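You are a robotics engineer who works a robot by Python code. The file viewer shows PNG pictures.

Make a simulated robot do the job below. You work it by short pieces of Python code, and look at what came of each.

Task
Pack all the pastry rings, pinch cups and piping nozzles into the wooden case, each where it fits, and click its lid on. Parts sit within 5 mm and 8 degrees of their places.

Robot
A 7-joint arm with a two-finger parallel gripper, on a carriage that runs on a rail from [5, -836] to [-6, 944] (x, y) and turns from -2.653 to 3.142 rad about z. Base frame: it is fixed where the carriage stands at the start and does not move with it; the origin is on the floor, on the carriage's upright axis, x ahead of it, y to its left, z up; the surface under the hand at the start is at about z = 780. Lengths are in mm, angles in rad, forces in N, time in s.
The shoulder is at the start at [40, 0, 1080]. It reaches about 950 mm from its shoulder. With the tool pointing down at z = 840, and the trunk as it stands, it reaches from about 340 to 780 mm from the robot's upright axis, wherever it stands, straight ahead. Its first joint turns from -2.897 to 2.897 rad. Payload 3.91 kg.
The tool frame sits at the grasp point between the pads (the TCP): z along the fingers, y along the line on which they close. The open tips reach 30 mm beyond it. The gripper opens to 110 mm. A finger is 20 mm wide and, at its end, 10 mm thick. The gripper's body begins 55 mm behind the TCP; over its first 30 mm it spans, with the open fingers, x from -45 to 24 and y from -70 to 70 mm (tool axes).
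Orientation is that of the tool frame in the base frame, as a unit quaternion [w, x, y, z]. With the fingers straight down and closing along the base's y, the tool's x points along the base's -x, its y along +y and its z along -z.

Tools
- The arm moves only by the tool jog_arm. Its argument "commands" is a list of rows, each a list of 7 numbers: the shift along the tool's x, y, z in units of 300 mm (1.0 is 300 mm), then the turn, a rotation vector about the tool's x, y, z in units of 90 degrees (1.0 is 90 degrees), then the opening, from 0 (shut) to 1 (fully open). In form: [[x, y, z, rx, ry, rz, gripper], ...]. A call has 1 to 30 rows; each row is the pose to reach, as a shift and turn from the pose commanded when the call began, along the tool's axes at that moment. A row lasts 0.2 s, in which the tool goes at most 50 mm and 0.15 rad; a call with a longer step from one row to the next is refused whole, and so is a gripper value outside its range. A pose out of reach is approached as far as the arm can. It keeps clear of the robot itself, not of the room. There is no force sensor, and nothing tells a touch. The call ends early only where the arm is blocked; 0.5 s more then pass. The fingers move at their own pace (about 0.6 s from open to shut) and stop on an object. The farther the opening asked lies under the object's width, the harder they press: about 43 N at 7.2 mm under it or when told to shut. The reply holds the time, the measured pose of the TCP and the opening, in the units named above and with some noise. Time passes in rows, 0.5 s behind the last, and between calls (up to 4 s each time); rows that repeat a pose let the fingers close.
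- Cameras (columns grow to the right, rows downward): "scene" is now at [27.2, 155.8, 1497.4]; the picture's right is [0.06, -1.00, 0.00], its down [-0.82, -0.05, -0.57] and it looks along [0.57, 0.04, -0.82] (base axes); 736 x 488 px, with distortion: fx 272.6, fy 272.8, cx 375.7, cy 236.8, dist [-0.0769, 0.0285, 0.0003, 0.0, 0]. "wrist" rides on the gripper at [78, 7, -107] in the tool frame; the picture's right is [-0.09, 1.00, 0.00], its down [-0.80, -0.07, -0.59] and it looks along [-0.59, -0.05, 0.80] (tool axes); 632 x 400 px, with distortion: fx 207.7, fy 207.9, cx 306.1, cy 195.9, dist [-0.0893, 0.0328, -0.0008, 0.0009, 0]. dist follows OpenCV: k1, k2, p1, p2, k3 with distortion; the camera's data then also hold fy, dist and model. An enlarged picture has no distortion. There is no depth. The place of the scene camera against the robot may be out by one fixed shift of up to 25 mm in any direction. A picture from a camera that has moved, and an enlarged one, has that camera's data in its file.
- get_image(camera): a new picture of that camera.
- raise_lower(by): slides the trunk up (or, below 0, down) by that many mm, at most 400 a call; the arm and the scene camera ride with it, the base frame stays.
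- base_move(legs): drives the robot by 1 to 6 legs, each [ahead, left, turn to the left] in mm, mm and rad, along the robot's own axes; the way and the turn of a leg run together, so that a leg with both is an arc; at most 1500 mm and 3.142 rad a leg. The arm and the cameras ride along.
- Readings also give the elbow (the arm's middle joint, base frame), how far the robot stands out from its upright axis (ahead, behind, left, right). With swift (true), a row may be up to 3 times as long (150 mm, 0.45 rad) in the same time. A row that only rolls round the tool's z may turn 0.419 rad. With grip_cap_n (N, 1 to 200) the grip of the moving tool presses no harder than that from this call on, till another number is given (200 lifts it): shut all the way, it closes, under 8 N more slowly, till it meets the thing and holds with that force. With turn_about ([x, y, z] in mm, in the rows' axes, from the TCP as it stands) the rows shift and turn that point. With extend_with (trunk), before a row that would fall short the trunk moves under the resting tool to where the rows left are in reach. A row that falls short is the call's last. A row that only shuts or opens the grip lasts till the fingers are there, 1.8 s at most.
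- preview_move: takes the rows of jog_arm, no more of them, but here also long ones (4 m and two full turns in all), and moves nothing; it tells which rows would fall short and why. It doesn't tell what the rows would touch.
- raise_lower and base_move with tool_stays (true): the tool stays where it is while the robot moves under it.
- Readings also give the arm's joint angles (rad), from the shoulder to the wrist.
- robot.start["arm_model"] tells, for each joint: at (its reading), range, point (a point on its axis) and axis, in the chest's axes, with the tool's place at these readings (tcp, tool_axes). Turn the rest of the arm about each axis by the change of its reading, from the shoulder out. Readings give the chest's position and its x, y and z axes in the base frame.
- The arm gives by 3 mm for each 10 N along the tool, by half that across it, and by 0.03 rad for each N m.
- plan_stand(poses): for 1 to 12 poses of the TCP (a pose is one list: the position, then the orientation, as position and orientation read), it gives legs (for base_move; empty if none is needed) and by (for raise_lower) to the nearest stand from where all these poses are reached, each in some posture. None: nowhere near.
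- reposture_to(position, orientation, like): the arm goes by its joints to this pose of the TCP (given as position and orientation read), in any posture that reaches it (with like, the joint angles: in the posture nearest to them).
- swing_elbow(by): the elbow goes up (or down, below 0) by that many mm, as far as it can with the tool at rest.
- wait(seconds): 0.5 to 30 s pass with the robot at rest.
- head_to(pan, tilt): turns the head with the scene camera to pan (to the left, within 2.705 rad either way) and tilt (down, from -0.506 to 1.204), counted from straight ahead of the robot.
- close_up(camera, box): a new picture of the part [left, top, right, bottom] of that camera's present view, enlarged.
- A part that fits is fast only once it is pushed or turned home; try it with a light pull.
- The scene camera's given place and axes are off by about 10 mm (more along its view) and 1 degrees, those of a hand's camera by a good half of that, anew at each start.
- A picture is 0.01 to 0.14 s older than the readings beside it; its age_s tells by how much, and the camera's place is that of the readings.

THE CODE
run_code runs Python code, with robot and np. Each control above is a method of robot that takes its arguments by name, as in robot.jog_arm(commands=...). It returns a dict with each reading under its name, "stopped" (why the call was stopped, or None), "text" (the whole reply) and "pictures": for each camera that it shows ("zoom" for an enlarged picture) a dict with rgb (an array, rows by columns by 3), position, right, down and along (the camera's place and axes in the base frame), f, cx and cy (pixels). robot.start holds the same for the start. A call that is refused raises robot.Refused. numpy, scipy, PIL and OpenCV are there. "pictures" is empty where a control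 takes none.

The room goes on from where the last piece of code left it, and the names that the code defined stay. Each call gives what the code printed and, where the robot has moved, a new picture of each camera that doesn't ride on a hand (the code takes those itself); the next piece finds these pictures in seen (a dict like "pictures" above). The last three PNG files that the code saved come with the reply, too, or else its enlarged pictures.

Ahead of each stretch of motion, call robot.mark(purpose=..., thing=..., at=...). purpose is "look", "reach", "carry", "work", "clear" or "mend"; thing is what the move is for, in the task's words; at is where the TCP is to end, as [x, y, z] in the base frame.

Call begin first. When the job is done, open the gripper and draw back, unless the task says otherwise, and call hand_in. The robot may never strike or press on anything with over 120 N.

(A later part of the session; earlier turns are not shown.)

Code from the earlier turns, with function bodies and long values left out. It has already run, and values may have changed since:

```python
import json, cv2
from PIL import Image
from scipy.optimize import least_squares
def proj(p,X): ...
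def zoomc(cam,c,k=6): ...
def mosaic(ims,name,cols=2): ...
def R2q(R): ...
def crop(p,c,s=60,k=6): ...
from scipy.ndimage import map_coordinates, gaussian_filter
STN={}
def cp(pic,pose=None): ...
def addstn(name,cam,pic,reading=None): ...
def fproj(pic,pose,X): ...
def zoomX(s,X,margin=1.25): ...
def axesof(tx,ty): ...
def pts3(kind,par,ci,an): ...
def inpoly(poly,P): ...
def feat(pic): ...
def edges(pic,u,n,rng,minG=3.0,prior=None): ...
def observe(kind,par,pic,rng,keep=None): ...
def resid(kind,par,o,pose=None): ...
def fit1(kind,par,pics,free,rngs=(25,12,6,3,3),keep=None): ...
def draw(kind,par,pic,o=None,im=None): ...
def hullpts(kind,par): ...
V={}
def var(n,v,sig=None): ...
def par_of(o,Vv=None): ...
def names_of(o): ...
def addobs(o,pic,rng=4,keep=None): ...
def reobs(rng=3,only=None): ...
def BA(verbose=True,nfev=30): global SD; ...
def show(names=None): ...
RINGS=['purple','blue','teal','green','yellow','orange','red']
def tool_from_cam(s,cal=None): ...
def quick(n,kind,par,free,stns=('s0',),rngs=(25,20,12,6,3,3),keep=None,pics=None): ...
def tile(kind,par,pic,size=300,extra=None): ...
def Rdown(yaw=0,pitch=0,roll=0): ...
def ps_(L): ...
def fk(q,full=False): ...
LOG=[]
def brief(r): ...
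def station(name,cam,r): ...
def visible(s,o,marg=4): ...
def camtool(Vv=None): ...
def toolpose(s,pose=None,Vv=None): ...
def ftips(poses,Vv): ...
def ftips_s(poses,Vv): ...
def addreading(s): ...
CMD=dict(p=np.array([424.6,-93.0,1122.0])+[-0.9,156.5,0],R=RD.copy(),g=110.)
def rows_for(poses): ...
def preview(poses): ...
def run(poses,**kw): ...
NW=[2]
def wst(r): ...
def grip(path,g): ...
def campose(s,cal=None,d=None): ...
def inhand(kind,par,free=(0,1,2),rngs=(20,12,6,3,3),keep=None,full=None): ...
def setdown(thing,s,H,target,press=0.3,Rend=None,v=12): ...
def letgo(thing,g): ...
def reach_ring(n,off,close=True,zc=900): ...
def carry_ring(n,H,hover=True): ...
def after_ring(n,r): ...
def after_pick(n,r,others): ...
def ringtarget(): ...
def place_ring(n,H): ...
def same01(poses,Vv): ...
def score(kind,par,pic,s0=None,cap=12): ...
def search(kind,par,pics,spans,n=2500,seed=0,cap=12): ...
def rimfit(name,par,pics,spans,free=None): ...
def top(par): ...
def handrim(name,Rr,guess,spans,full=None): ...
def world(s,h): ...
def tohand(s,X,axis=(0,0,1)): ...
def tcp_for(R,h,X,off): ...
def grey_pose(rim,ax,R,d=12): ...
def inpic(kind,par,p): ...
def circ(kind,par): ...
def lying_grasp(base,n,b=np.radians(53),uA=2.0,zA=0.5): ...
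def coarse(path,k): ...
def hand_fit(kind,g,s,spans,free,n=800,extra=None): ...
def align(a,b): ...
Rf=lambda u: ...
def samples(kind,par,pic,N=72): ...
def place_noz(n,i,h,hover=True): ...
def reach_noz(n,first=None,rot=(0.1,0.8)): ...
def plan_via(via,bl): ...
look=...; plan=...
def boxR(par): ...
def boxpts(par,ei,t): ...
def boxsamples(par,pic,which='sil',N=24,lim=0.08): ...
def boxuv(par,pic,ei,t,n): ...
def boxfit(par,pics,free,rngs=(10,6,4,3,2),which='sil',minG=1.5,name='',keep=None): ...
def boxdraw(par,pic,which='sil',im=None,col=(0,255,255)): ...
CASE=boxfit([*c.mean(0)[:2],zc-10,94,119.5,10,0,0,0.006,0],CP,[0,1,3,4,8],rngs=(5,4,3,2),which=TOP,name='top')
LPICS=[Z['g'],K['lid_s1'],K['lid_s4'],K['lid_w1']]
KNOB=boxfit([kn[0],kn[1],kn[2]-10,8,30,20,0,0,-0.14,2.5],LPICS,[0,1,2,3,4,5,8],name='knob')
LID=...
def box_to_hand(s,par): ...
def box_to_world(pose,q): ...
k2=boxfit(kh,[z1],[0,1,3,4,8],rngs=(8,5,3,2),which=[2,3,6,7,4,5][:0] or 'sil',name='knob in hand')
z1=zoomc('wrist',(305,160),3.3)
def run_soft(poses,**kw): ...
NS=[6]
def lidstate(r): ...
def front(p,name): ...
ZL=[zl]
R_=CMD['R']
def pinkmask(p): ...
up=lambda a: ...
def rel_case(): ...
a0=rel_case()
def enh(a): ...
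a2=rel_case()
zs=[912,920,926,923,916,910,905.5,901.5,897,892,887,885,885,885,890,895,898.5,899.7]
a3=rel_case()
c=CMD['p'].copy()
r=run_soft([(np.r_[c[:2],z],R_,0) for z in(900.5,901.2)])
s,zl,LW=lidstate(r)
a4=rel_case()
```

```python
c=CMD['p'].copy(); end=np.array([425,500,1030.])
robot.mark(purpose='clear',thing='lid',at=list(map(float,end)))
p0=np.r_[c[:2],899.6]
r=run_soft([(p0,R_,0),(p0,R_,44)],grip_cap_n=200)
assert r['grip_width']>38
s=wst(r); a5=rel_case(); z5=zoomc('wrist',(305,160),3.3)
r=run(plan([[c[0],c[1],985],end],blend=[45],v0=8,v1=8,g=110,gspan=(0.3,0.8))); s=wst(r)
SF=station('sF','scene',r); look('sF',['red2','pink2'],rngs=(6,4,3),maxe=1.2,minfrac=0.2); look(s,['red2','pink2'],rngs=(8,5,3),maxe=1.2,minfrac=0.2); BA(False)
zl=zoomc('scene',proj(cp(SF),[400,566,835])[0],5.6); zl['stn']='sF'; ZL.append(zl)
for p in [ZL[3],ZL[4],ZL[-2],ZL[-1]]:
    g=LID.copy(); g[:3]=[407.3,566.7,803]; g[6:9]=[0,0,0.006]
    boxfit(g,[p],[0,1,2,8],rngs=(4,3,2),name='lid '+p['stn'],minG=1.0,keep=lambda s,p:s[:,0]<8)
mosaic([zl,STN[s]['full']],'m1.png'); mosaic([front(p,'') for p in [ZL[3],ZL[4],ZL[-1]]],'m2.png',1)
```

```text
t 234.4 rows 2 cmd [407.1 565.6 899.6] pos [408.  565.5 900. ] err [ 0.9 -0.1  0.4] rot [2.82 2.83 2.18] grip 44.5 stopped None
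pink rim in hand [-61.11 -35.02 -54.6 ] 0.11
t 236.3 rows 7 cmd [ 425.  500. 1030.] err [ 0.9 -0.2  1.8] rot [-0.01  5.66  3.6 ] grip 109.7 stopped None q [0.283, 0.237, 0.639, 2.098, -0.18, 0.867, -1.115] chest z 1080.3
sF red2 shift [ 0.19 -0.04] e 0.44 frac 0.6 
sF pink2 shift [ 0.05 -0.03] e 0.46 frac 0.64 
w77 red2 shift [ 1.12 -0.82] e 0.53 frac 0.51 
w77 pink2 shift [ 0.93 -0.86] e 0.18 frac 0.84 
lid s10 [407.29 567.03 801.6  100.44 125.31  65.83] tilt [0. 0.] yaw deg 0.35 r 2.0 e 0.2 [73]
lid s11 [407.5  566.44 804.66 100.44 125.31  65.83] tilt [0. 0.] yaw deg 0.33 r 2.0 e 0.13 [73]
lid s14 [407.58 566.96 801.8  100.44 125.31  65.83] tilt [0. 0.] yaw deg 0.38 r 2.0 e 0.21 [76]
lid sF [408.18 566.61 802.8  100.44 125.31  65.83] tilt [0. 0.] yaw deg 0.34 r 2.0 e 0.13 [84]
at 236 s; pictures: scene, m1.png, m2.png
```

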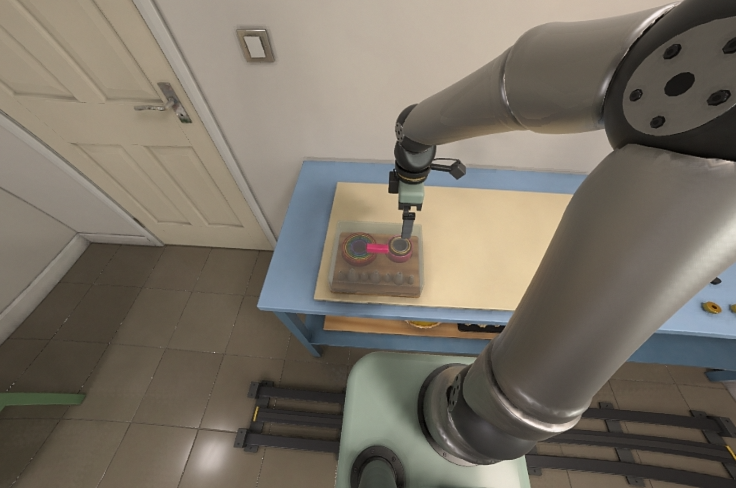

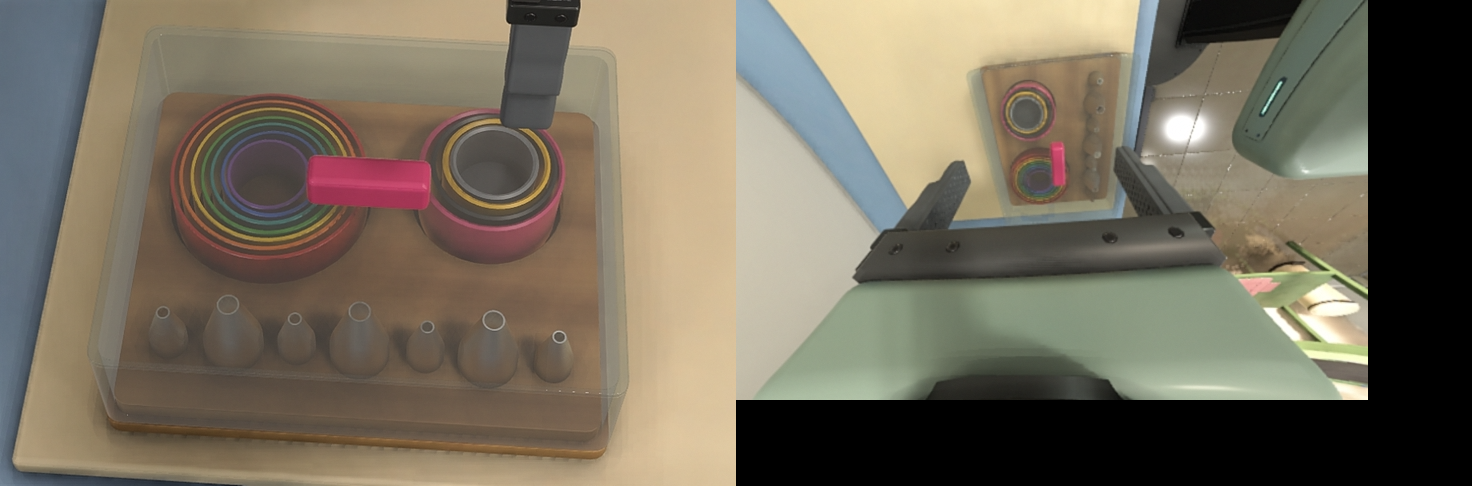

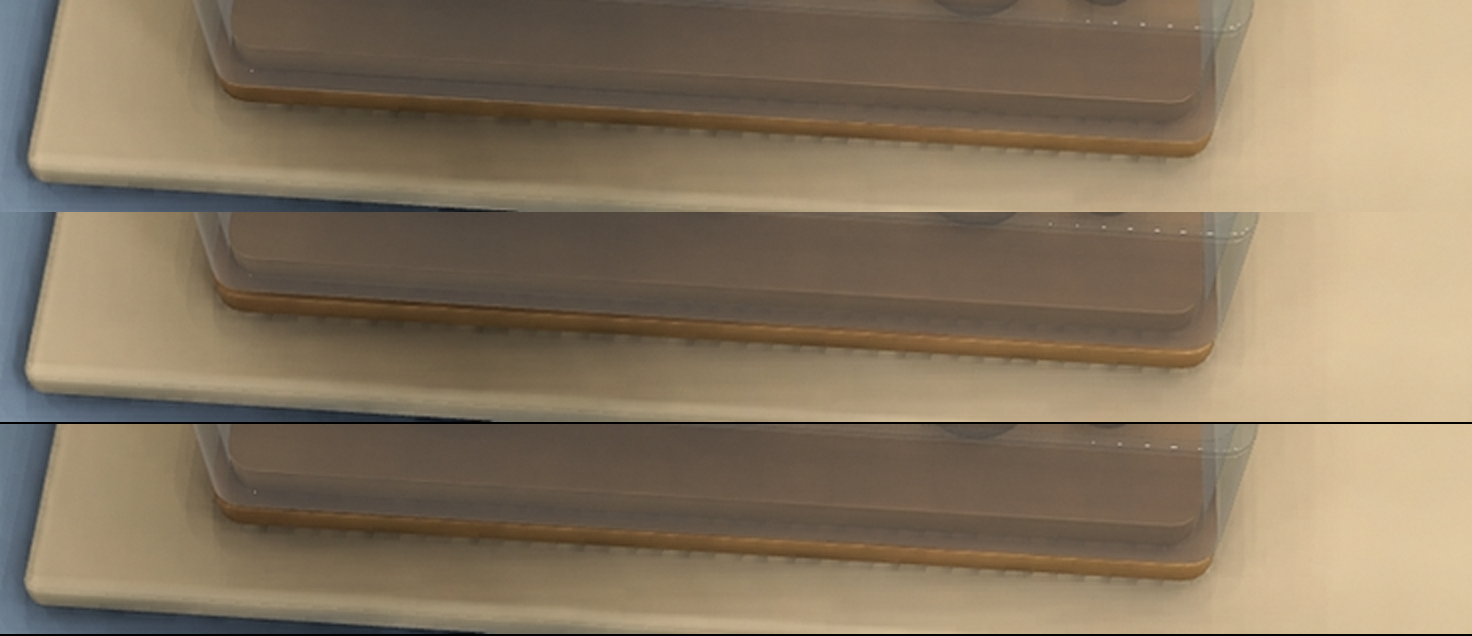

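```python
def gray(p): return cv2.cvtColor(p['rgb'],cv2.COLOR_RGB2GRAY).astype(np.float32)
def warp_to(p,ref):
    A=np.array([[p['f']/ref['f'],0,p['cx']-ref['cx']*p['f']/ref['f']],[0,p['f']/ref['f'],p['cy']-ref['cy']*p['f']/ref['f']]],np.float32)
    return cv2.warpAffine(p['rgb'],A,(736,486),flags=cv2.INTER_CUBIC|cv2.WARP_INVERSE_MAP)
ref=ZL[-1]
def shift(a,b,box):
    x0,y0,x1,y1=box; f=lambda im:gaussian_filter(im.astype(np.float32),(0.8,0.8,0))
    A,B=f(a),f(b); yy,xx=np.mgrid[y0:y1,x0:x1].astype(float); T=A[y0:y1,x0:x1]
    def res(q):
        S=np.stack([map_coordinates(B[...,k],[yy+q[1],xx+q[0]],order=3,prefilter=False) for k in range(3)],-1)
        T2=np.stack([map_coordinates(A[...,k],[yy,xx],order=3,prefilter=False) for k in range(3)],-1)
        hp=lambda z:z-gaussian_filter(z,(4,4,0))
        return (hp(S)-hp(T2)).ravel()
    return least_squares(res,[0.1,0.1],diff_step=None,x_scale=1,loss='soft_l1',f_scale=3).x
boxes=dict(rings=(175,200,290,280),cups=(450,170,560,260),noz=(150,295,580,360),knobR=(412,172,438,214),lidTL=(138,22,200,60),lidBL=(82,345,112,385),lidBR=(600,372,635,405),lidfront=(450,378,600,400))
for p in ZL[:-1]:
    b=warp_to(p,ref); sh={k:shift(ref['rgb'],b,v) for k,v in boxes.items()}; base=(sh['rings']+sh['cups']+sh['noz'])/3
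    print(p['stn'],'case',base,{k:(sh[k]-base).round(2).tolist() for k in boxes if k not in('rings','cups','noz')})
pose=campose('sF')
for nm,X in dict(knob=[407,537,880],TL=[507,691,869],BL=[307,691,869],BR=[307,441,869]).items():
    X=np.array(X,float); u=fproj(ref,pose,np.array([X,X+[0,0,1],X+[1,0,0],X+[0,1,0]])); print(nm,u[0],'per mm z',u[1]-u[0],'x',u[2]-u[0],'y',u[3]-u[0])
def cr(p,box,k=5):
    x0,y0,x1,y1=box; return cv2.resize(warp_to(p,ref)[y0:y1,x0:x1],None,fx=k,fy=k,interpolation=cv2.INTER_CUBIC)
mosaic([enh(cr(p,b)) for b in[(80,350,170,440),(550,375,640,465)] for p in (ZL[0],ZL[-2],ZL[-1])],'m1.png',3)
```

```text
s7 case [-0.1   0.01] {'knobR': [-0.28, 0.34], 'lidTL': [-0.63, 0.7], 'lidBL': [-0.17, 0.83], 'lidBR': [-0.28, 0.11], 'lidfront': [-0.26, 0.13]}
s8 case [-0.63 -0.49] {'knobR': [-0.76, 1.12], 'lidTL': [-0.26, 2.35], 'lidBL': [0.23, 1.24], 'lidBR': [-1.08, 0.11], 'lidfront': [-0.4, 0.18]}
s9 case [-0.27 -0.15] {'knobR': [-0.51, -2.33], 'lidTL': [-0.69, -2.02], 'lidBL': [-0.83, -2.48], 'lidBR': [-0.04, -2.85], 'lidfront': [0.67, -1.21]}
s10 case [-1.21 -1.19] {'knobR': [-0.8, 1.06], 'lidTL': [0.08, 2.26], 'lidBL': [0.29, 1.04], 'lidBR': [-1.42, 0.39], 'lidfront': [-1.43, 0.44]}
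s11 case [-0.14 -0.14] {'knobR': [0.2, -1.51], 'lidTL': [-0.02, -2.22], 'lidBL': [-0.36, -2.12], 'lidBR': [0.58, -1.29], 'lidfront': [0.75, -0.78]}
s12 case [0.01 0.36] {'knobR': [-0.11, -4.89], 'lidTL': [-0.63, -3.95], 'lidBL': [-0.64, -3.51], 'lidBR': [0.47, -0.68], 'lidfront': [0.27, -0.22]}
s13 case [ 0.29 -0.39] {'knobR': [-0.62, 1.11], 'lidTL': [-0.5, 1.24], 'lidBL': [-0.48, 1.38], 'lidBR': [-0.82, 1.12], 'lidfront': [-0.59, 1.07]}
s14 case [ 0.48 -0.08] {'knobR': [-0.53, 1.19], 'lidTL': [-0.54, 1.38], 'lidBL': [-0.51, 1.29], 'lidBR': [-0.77, 1.1], 'lidfront': [-0.56, 0.7]}
knob [428.67 186.59] per mm z [ 0.08 -1.1 ] x [ 0.09 -1.73] y [-2.05 -0.12]
TL [148.39  22.2 ] per mm z [-0.21 -1.17] x [ 0.28 -1.46] y [-1.86 -0.1 ]
BL [ 82.84 363.12] per mm z [-0.33 -0.95] x [ 0.38 -1.98] y [-2.16 -0.14]
BR [629.84 399.01] per mm z [ 0.33 -0.93] x [-0.07 -2.04] y [-2.22 -0.15]
at 236 s; pictures: m1.png
```

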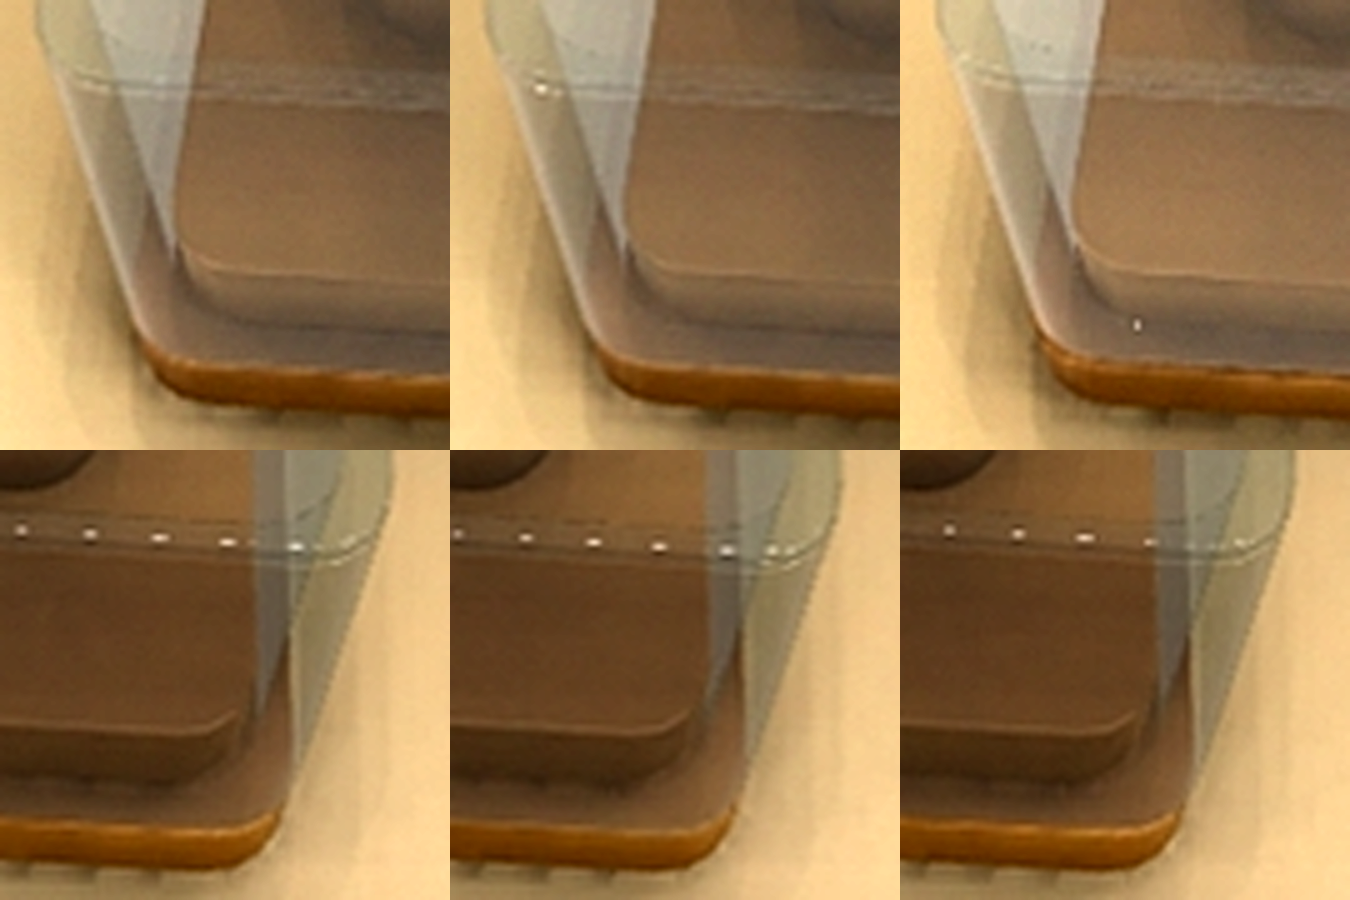

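```python
print(NW, a4, a5)
z5['stn']='tool'
def pinkpic(p):
    q={k:v for k,v in p.items() if k not in('lab','gs')}; a=p['rgb'].astype(float); m=np.clip((a[...,0]-a[...,1]-25)*2.5,0,255)
    q['rgb']=np.stack([m]*3,-1).astype(np.uint8); return q
kA=boxfit(k2,[z1],[0,1,2,8],rngs=(4,3,2),name='gripped')
kB=boxfit(k2,[z5],[0,1,2,8],rngs=(8,5,3,2),name='just opened')
kA2=boxfit(k2,[pinkpic(z1)],[0,1,2,8],rngs=(4,3,2),name='gripped (pink)',minG=6)
kB2=boxfit(k2,[pinkpic(z5)],[0,1,2,8],rngs=(8,5,3,2),name='just opened (pink)',minG=6)
for nm,bx in dict(near=(255,80,355,150),far=(280,335,365,380)).items():
    print(nm,shift(pinkpic(z1)['rgb'],pinkpic(z5)['rgb'],bx))
pose=campose('tool')
for nm,X in dict(near=[-29.5,0,-20],far=[29.5,0,-12]).items():
    X=np.array(X,float); u=fproj(z5,pose,np.array([X,X+[0,0,1],X+[1,0,0],X+[0,1,0]])); print(nm,u[0],'per mm z',u[1]-u[0],'x',u[2]-u[0],'y',u[3]-u[0])
s=f'w{NW[0]}'; zkw=zoomX(s,np.array([[398,537,869],[416,596,889],[398,596,869],[416,537,889.]]),1.6); zks=zoomX('sF',np.array([[398,537,869],[416,596,889.]]))
g=np.array([407.3,566.6,869,8.62,29.52,20.5,0,0,0.006,2.5]); kF=boxfit(g,[zkw,zks],[0,1,2,8],rngs=(6,4,3,2),name='knob final')
print('knob while held',box_to_world(toolpose('w75'),kA)[:3])
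kM=boxfit(np.r_[KNOB[:3],8.62,29.52,20.5,0,0,KNOB[8],2.5],LPICS,[0,1,2,8],rngs=(3,2),name='knob on the mat'); print('rise',kF[2]-kM[2],'ledge over mat',V['zfloor']-V['zmat'])
mosaic([boxdraw(kA,z1),boxdraw(kB,z5),boxdraw(kF,zkw),boxdraw(kF,zks)],'m1.png')
```

```text
[77] [-62.26 -35.36 -54.62] [-61.11 -35.02 -54.6 ]
gripped [ -0.09  -0.06 -31.61   8.62  29.52  20.5 ] tilt [0. 0.] yaw deg -90.06 r 2.5 e 0.18 [89]
just opened [  0.15   0.36 -28.69   8.62  29.52  20.5 ] tilt [0. 0.] yaw deg -90.45 r 2.5 e 0.31 [83]
gripped (pink) [ -0.19  -0.05 -31.08   8.62  29.52  20.5 ] tilt [0. 0.] yaw deg -90.38 r 2.5 e 0.16 [60]
just opened (pink) [  0.51   0.42 -29.59   8.62  29.52  20.5 ] tilt [0. 0.] yaw deg -90.08 r 2.5 e 0.15 [77]
near [1.67 5.64]
far [1.13 6.16]
near [296.56 108.73] per mm z [-0.16  1.78] x [0.59 5.03] y [ 5.1  -0.48]
far [324.17 364.08] per mm z [0.01 2.77] x [0.38 3.15] y [ 4.18 -0.29]
knob final [406.96 565.89 870.7    8.62  29.52  20.5 ] tilt [0. 0.] yaw deg 0.03 r 2.5 e 0.51 [65, 65]
knob while held [407.16 566.56 869.1 ]
knob on the mat [729.65 529.99 858.5    8.62  29.52  20.5 ] tilt [0. 0.] yaw deg -8.45 r 2.5 e 0.16 [102, 99, 106, 70]
rise 12.198222675383704 ledge over mat 9.801499938695315
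at 236 s; pictures: m1.png
```

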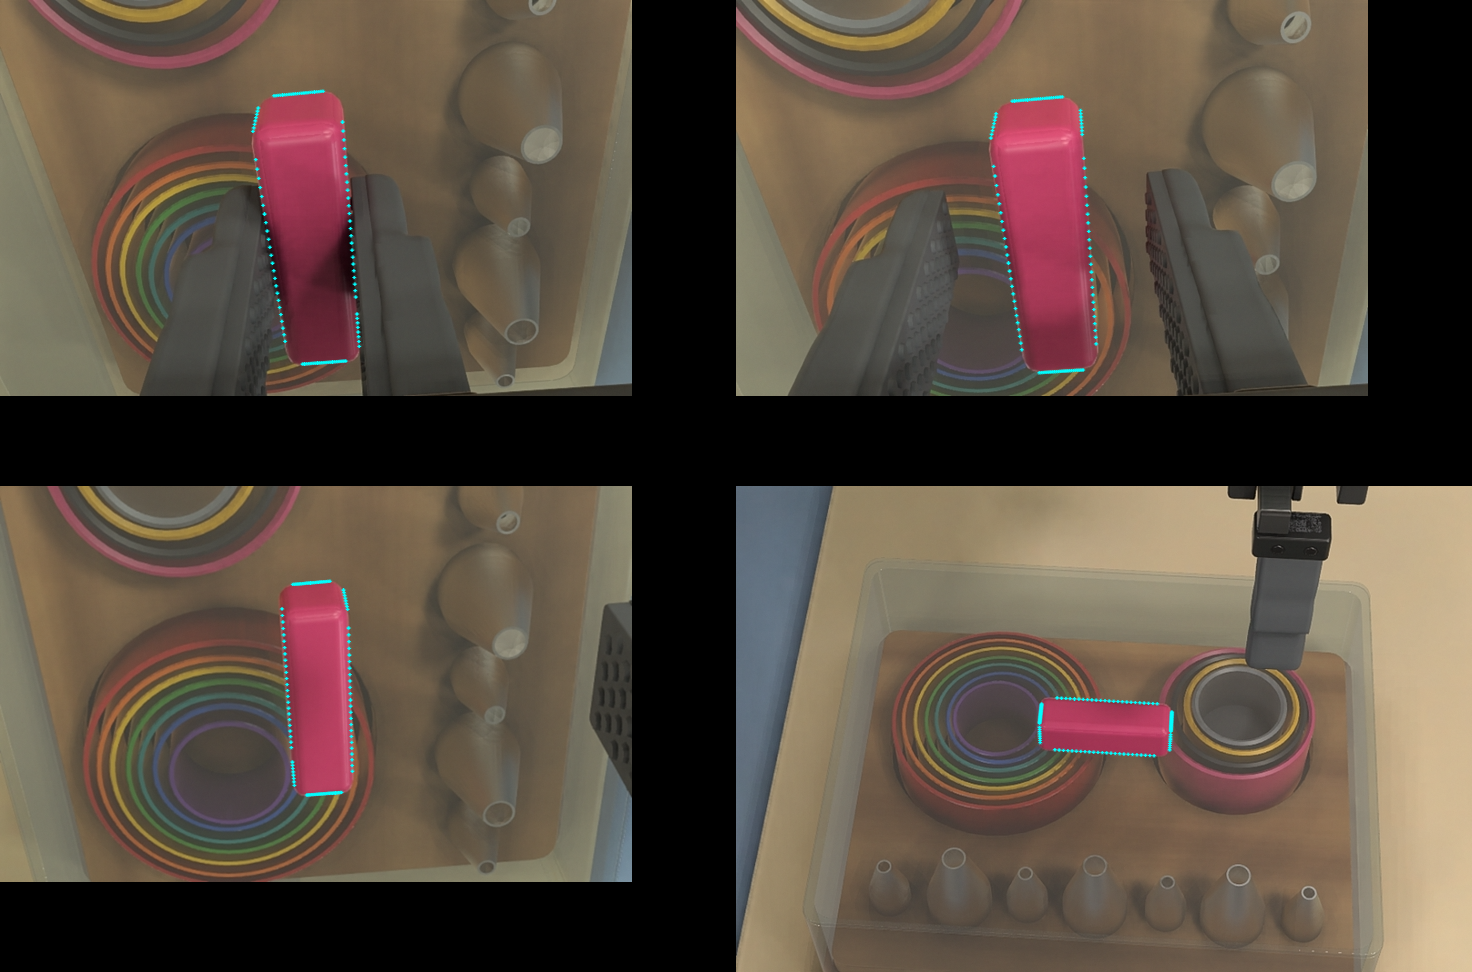

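```python
c=CMD['p'].copy(); T=np.array([407.0,566.2,926.0])
robot.mark(purpose='mend',thing='lid',at=[407.2,566.5,919.4])
path=plan([[T[0],T[1],975],T],blend=[30],v0=10,v1=6,g=0,gspan=(0,0.4))
path+=[(np.r_[T[:2],z],R_,0) for z in(921.5,917,912.5,908,905,905,905)]
t=preview(path); assert 'every row' in t
r=run_soft(path); print(r['chest axes'])
def lidheight(r,tag):
    NS[0]+=1; ss=f's{NS[0]}'; Sx=station(ss,'scene',r)
    p=zoomc('scene',proj(cp(SF),[400,566,835])[0],5.6); p['stn']=ss; ZL.append(p)
    b=warp_to(p,ref); sh={k:shift(ref['rgb'],b,v) for k,v in boxes.items()}; base=(sh['rings']+sh['noz'])/2
    print(tag,'case',base,{k:(sh[k]-base).round(2).tolist() for k in boxes if k not in('rings','cups','noz')}); return p
s=wst(r); p=lidheight(r,'pressed (home reads about -0.5, +1.25; unclicked 0, 0)')
mosaic([p,zoomc('wrist',(305,160),3.3)],'m1.png')
```

```text
13 rows: every row is in reach
t 238.9 rows 13 cmd [407.  566.2 905. ] pos [406.9 566.6 922. ] err [-0.1  0.4 17. ] rot [ 0.01 -5.66  3.6 ] grip 0.0 stopped None
[[1.0, 0.0, 0.0019], [0.0, 1.0, 0.0009], [-0.0019, -0.0009, 1.0]]
pressed (home reads about -0.5, +1.25; unclicked 0, 0) case [-1.05 -1.47] {'knobR': [-0.34, 0.06], 'lidTL': [0.51, 0.98], 'lidBL': [0.55, -0.41], 'lidBR': [-0.75, -0.81], 'lidfront': [-0.85, -0.49]}
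at 239 s; pictures: scene, m1.png
```

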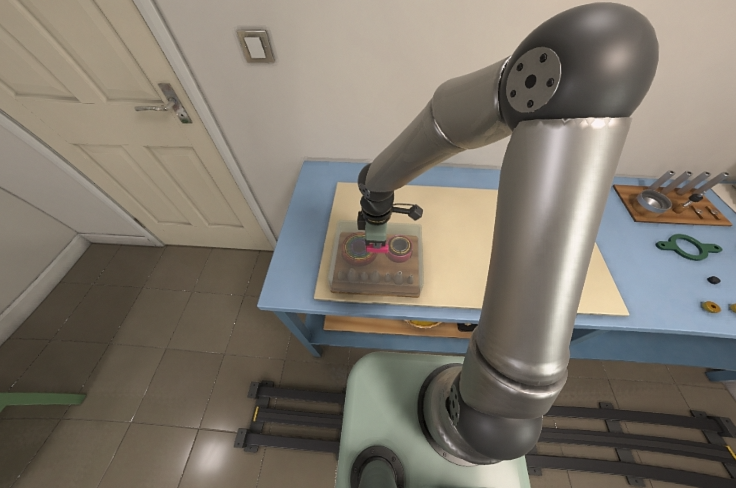

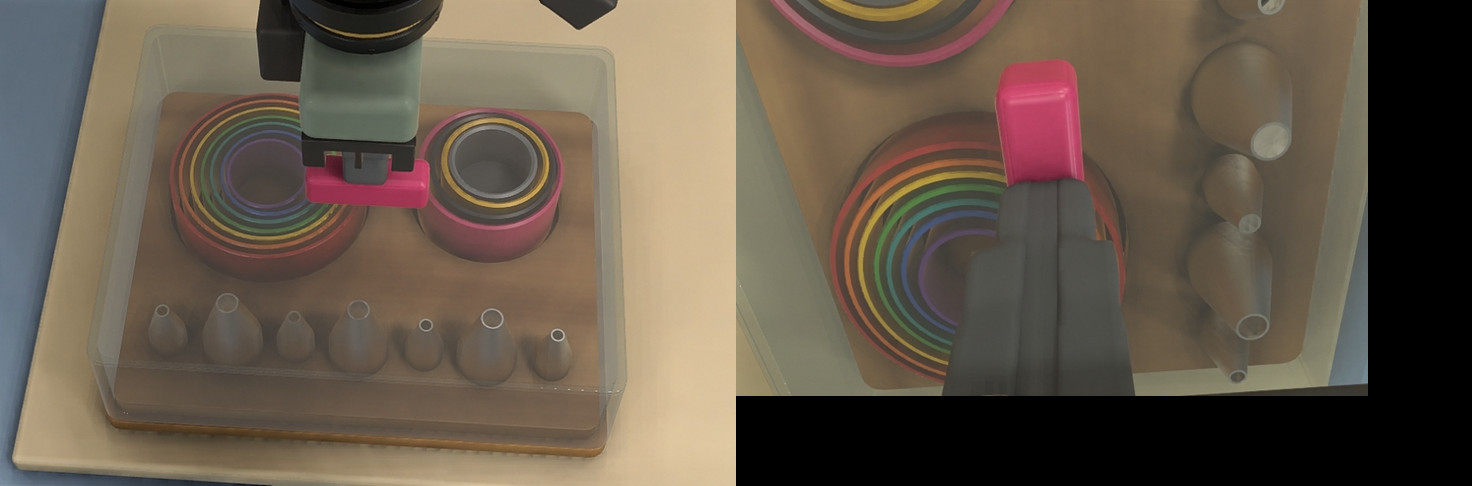

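```python
xy=np.array([406.9,566.3]); c=CMD['p'].copy()
robot.mark(purpose='mend',thing='lid',at=[407.2,566.4,902.5])
rows=[(np.r_[c[:2],914],R_,0),(np.r_[c[:2],923],R_,0),(np.r_[xy,927],R_,0),(np.r_[xy,927],R_,29)]
r=run(rows); assert r['grip_width']>26
r=run([(np.r_[xy,z],R_,29) for z in(921,912,905.5,902.2)]+[(np.r_[xy,902.2],R_,0)],grip_cap_n=42); s=wst(r)
aG=rel_case(); zg=zoomc('wrist',(305,160),3.3); zg['stn']='tool'
d=[shift(pinkpic(z1)['rgb'],pinkpic(zg)['rgb'],bx) for bx in[(255,80,355,150),(280,335,365,380)]]; print(d)
dz,dx=np.linalg.solve([[1.78,5.03],[2.77,3.15]],[d[0][1],d[1][1]]); print('handle in hand against the first grip: dz',dz,'dx',dx,'hand over latched level',a0-aG)
p=lidheight(r,'regripped')
mosaic([zg,p],'m1.png')
```

```text
t 240.0 rows 4 cmd [406.9 566.3 927. ] err [-0.7  0.9  0.5] rot [-0.01  2.83 -0.65] grip 28.8 stopped None q [0.007, 0.459, 0.543, 2.164, -0.405, 0.618, -0.75] chest z 1079.7
t 241.6 rows 5 cmd [406.9 566.3 902.2] err [-0.2  0.   0.5] rot [-0.01  2.83 -0.65] grip 17.4 stopped None q [-0.033, 0.513, 0.497, 2.171, -0.456, 0.559, -0.709] chest z 1079.8
pink rim in hand [-62.34 -35.27 -56.4 ] 0.12
[array([-0.1 , -3.28]), array([-0.22, -2.61])]
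handle in hand against the first grip: dz -0.3352726373973376 dx -0.5334427077095142 hand over latched level [-0.08  0.06  1.8 ]
regripped case [-0.11 -0.14] {'knobR': [0.12, 0.01], 'lidTL': [0.05, 0.05], 'lidBL': [0.07, -0.01], 'lidBR': [-0.03, 0.0], 'lidfront': [0.33, 0.02]}
at 242 s; pictures: scene, m1.png
```

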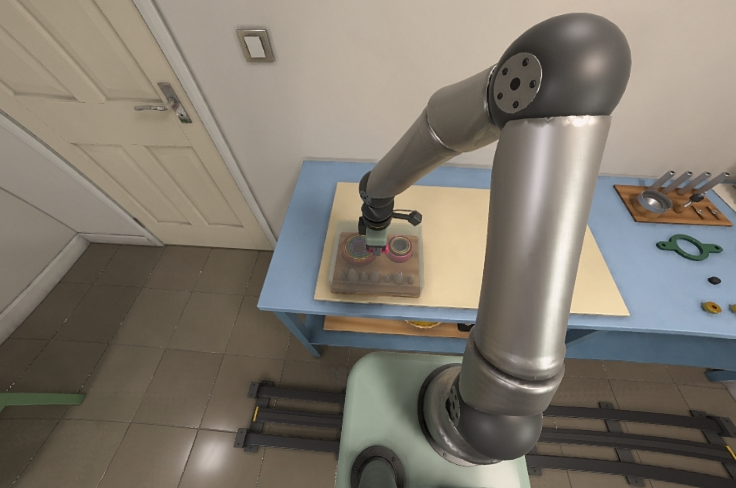

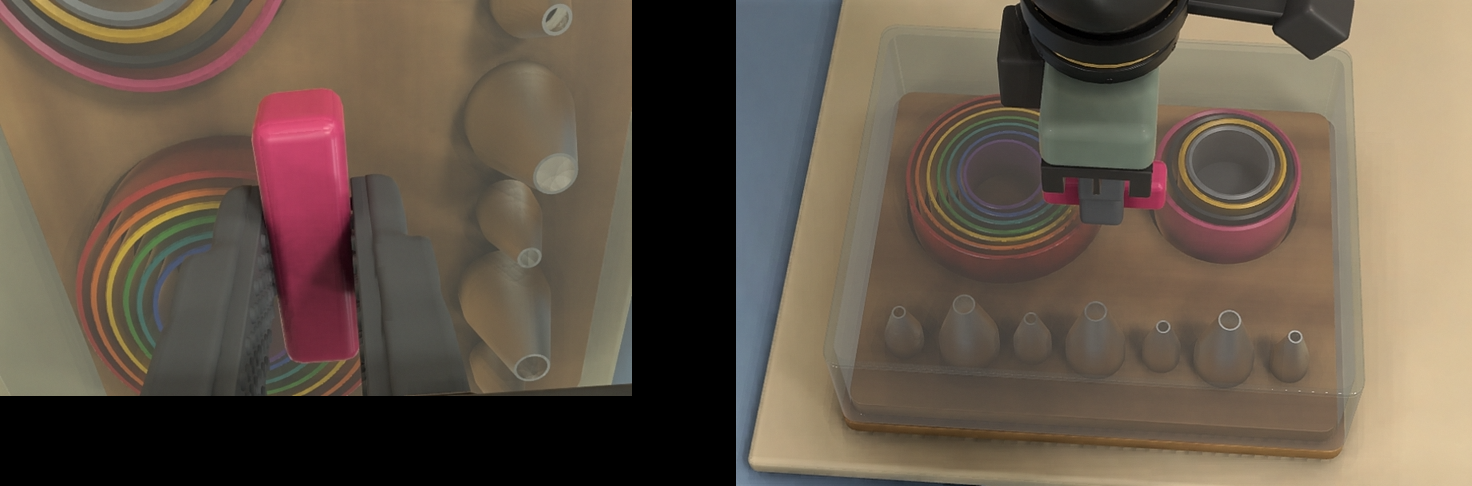

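```python
xy=np.array([407.0,566.8])
robot.mark(purpose='mend',thing='lid',at=[407.2,566.9,901.0])
zs=[906,913,921,927,924,917,911,906.5,902.5,898,893,888,886,886,886,891,896,898.6]
r=run_soft([(np.r_[xy,z],R_,0) for z in zs]); print(r['chest axes']); s=wst(r)
aH=rel_case(); print('hand over the earlier latched level (0.34 is home)',a0-aH)
p=lidheight(r,'pressed and eased (home about -0.55, +1.25)')
mosaic([p],'m1.png',1)
```

```text
t 245.5 rows 18 cmd [407.  566.8 898.6] pos [406.8 568.3 900.7] err [-0.2  1.5  2.1] rot [ 2.83  0.01 -0.65] grip 17.4 stopped None
[[1.0, 0.0, 0.0001], [0.0, 1.0, 0.0], [-0.0001, 0.0, 1.0]]
pink rim in hand [-62.75 -35.33 -55.19] 0.14
hand over the earlier latched level (0.34 is home) [0.33 0.12 0.59]
pressed and eased (home about -0.55, +1.25) case [-0.13 -0.52] {'knobR': [-0.39, 1.12], 'lidTL': [-0.35, 1.38], 'lidBL': [-0.48, 1.2], 'lidBR': [-0.92, 1.09], 'lidfront': [-0.65, 0.98]}
at 246 s; pictures: scene, m1.png
```

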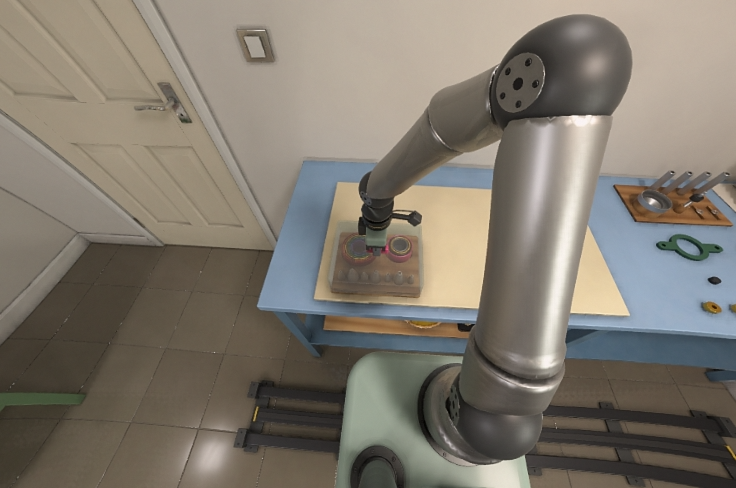

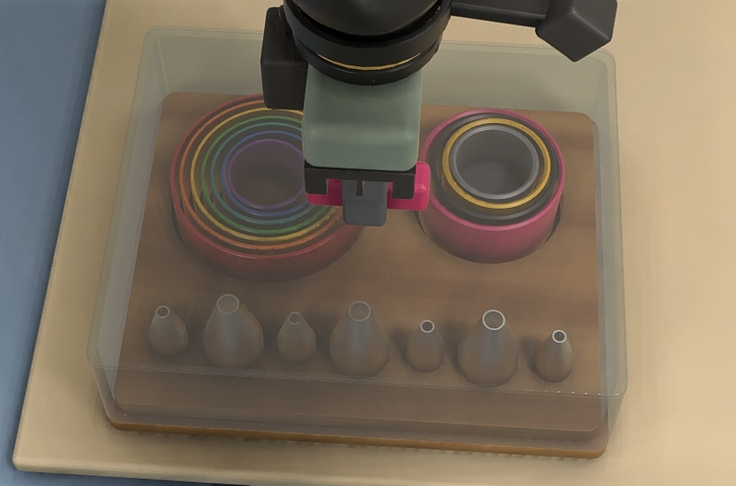

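```python
c=CMD['p'].copy(); end=np.array([425,500,1030.])
robot.mark(purpose='clear',thing='lid',at=list(map(float,end)))
r=run_soft([(c,R_,44)]); assert r['grip_width']>38
s=wst(r); p1=lidheight(r,'fingers open')
r=run(plan([[c[0],c[1],985],end],blend=[45],v0=8,v1=8,g=110,gspan=(0.3,0.8))); s=wst(r)
p2=lidheight(r,'hand clear (home about -0.55, +1.25; unclicked 0, 0)')
mosaic([p2,STN[s]['full']],'m1.png'); mosaic([enh(cr(p,b)) for b in[(80,350,170,440),(550,375,640,465)] for p in (ref,ZL[-3],p2)],'m2.png',3)
```

```text
t 246.1 rows 1 cmd [407.  566.8 898.6] pos [405.5 568.4 899.1] err [-1.5  1.6  0.5] rot [ 2.83  0.01 -0.65] grip 44.5 stopped None
fingers open case [-0.15 -0.12] {'knobR': [-0.35, 1.1], 'lidTL': [-0.29, 1.6], 'lidBL': [-0.39, 1.13], 'lidBR': [-0.93, 0.9], 'lidfront': [-0.5, 0.62]}
t 247.9 rows 7 cmd [ 425.  500. 1030.] err [ 1.2 -0.7 -0.1] rot [2.82 2.83 2.18] grip 109.5 stopped None q [0.311, 0.237, 0.668, 2.103, -0.192, 0.86, -1.107] chest z 1080.0
hand clear (home about -0.55, +1.25; unclicked 0, 0) case [-0.13 -0.02] {'knobR': [-0.65, 1.15], 'lidTL': [-0.32, 1.53], 'lidBL': [-0.39, 1.27], 'lidBR': [-0.99, 0.8], 'lidfront': [-0.2, 0.6]}
at 248 s; pictures: scene, m1.png, m2.png
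```

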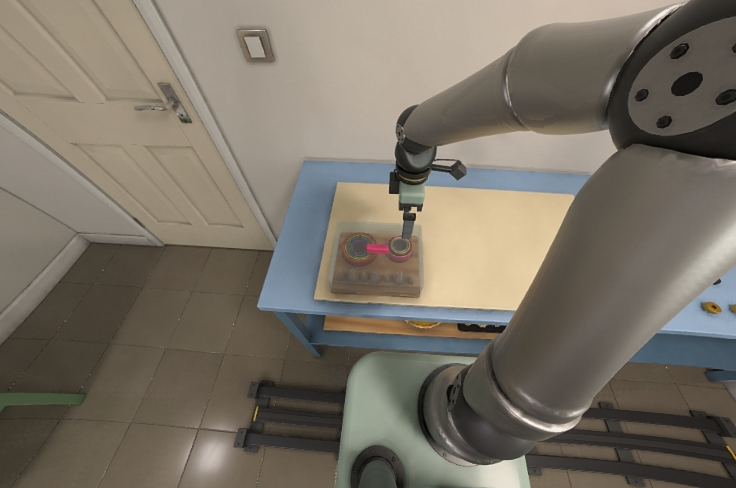

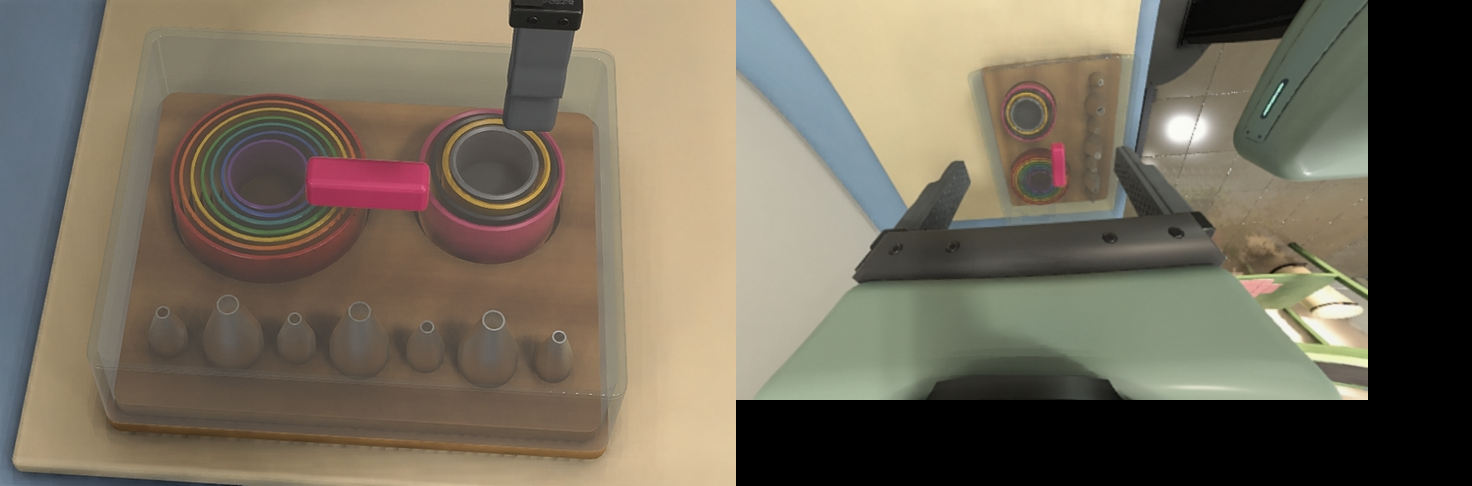

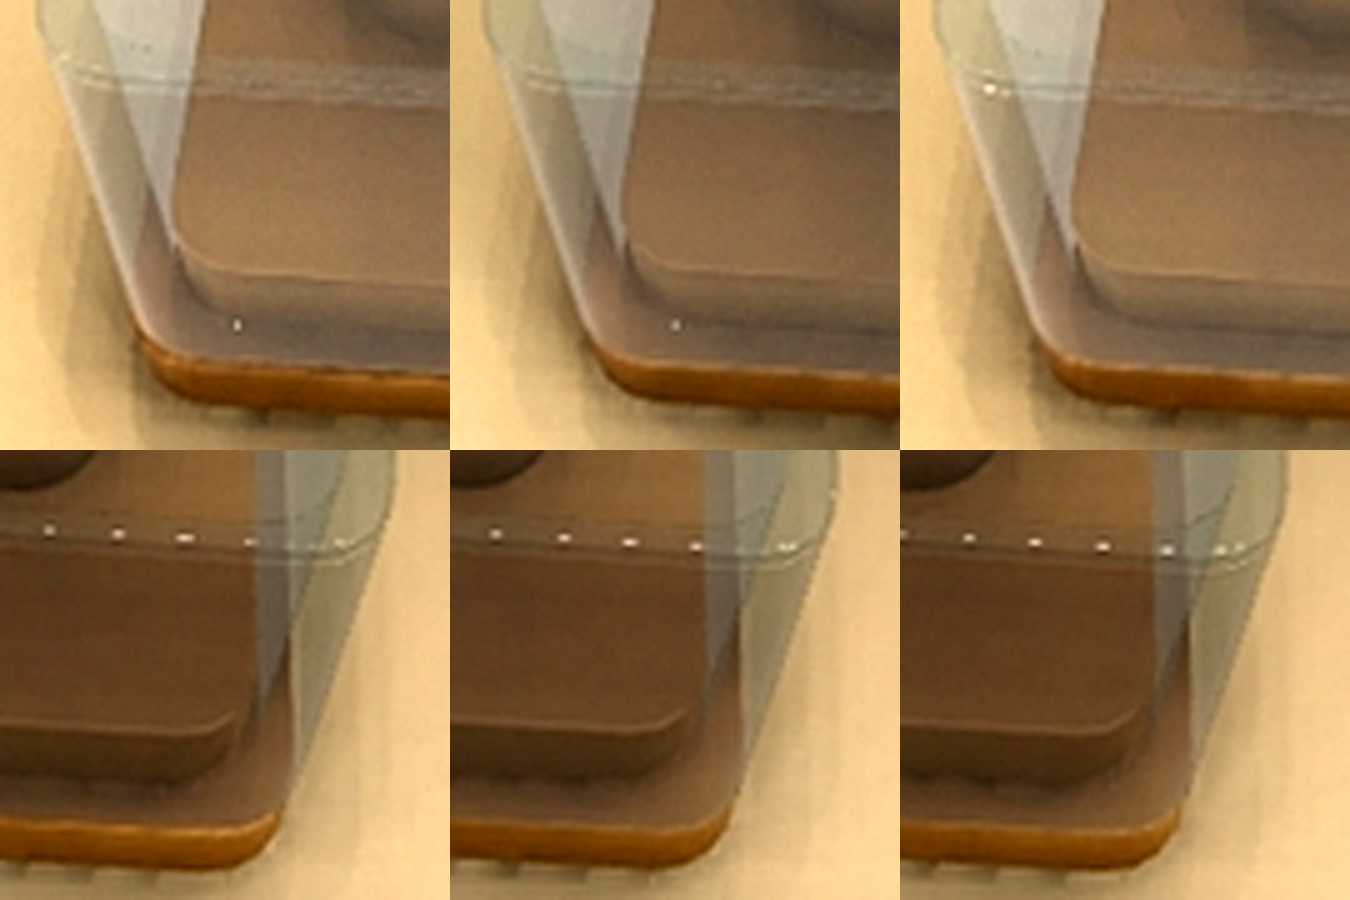

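```python
ss=f's{NS[0]}'; look(ss,['red2','pink2'],rngs=(6,4,3),maxe=1.2,minfrac=0.2,verbose=False); BA(False)
pz=ZL[-1]; C9=boxfit(CASE,[pz],[0,1],rngs=(3,2),which=(3,6,7),name='case',minG=1.0)
w1=par_of('W1'); w2=par_of('W2')
for n in RINGS:
    p=par_of(n+'2'); q,O,e=fit1('rim',[p[0],p[1],p[2]+p[4],p[3],0,2.1,0,0],[pz],[0,1],(2,2)); print(n,round(np.linalg.norm(q[:2]-w1[:2]),1),end='; ')
for n,g in dict(pink=[442.4,504.6,845.4,37.8],black=[443.2,504.2,846,32.8],gold=[444,505.2,846.6,27.8],grey=[444,503.8,847.5,22.8]).items():
    q,O,e=fit1('rim',[*g,0,3,0,0],[pz],[0,1],(2,2)); print(n,round(np.linalg.norm(q[:2]-w2[:2]),1),end='; ')
for i in range(7):
    big=i%2; p=par_of(f'peg{i}'); g=np.array([*p[:3]]+([14.94,44,4.55,0,0,10.2] if big else [9.65,31.8,2.55,0,0,7.5]))
    q,sc=search('noz',g,[pz],{0:2,1:2},n=300); print('nozzle',i,round(np.linalg.norm(q[:2]-p[:2]),1),end='; ')
Image.fromarray(STN['s5']['full']['rgb'][130:350,250:736]).resize((1458,660),Image.LANCZOS).save('m1.png')
```

```text
case [407.11 566.95 804.86  94.87 119.89  10.  ] tilt [0. 0.] yaw deg 0.35 r 0.0 e 0.42 [53]
purple 0.4; blue 1.7; teal 1.3; green 1.0; yellow 1.0; orange 1.0; red 0.4; pink 0.8; black 1.3; gold 0.5; grey 2.3; nozzle 0 0.4; nozzle 1 1.2; nozzle 2 1.1; nozzle 3 0.8; nozzle 4 1.0; nozzle 5 0.7; nozzle 6 0.1;
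at 248 s; pictures: m1.png
```

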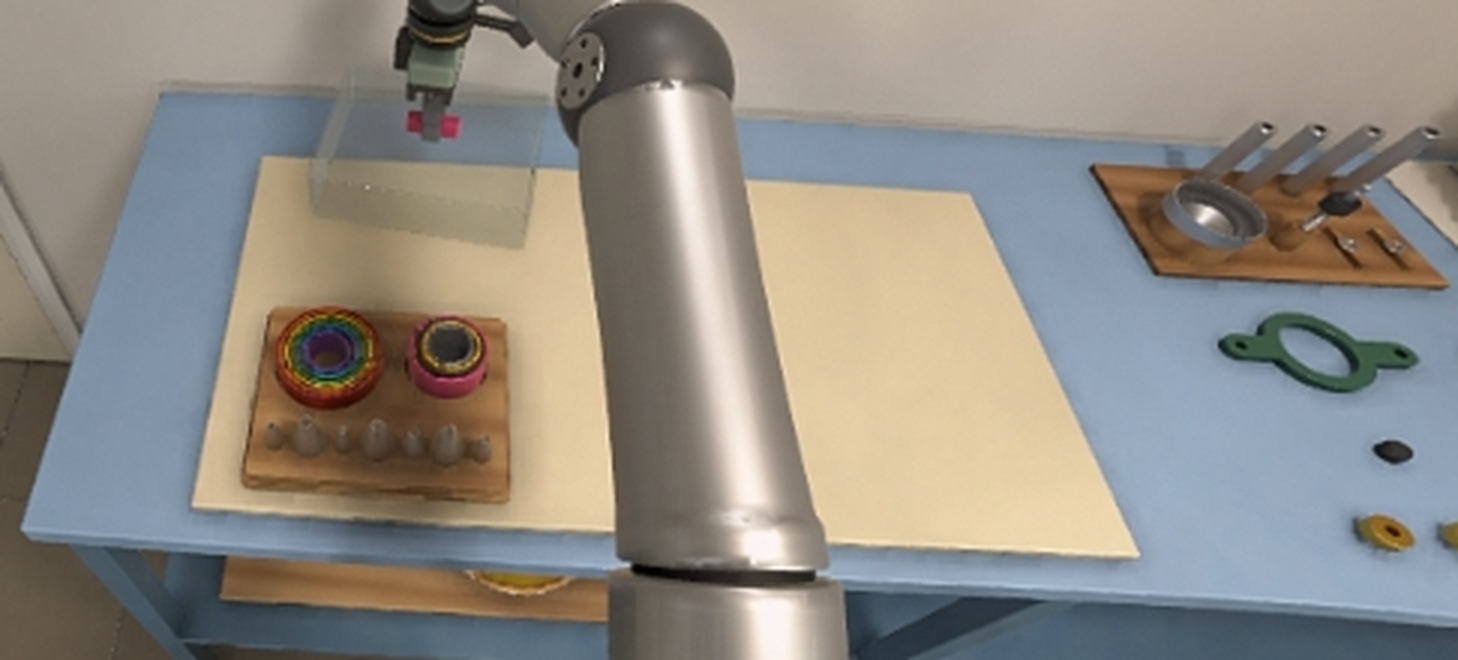

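Request:
hand_in()

```text
Handed in.
```

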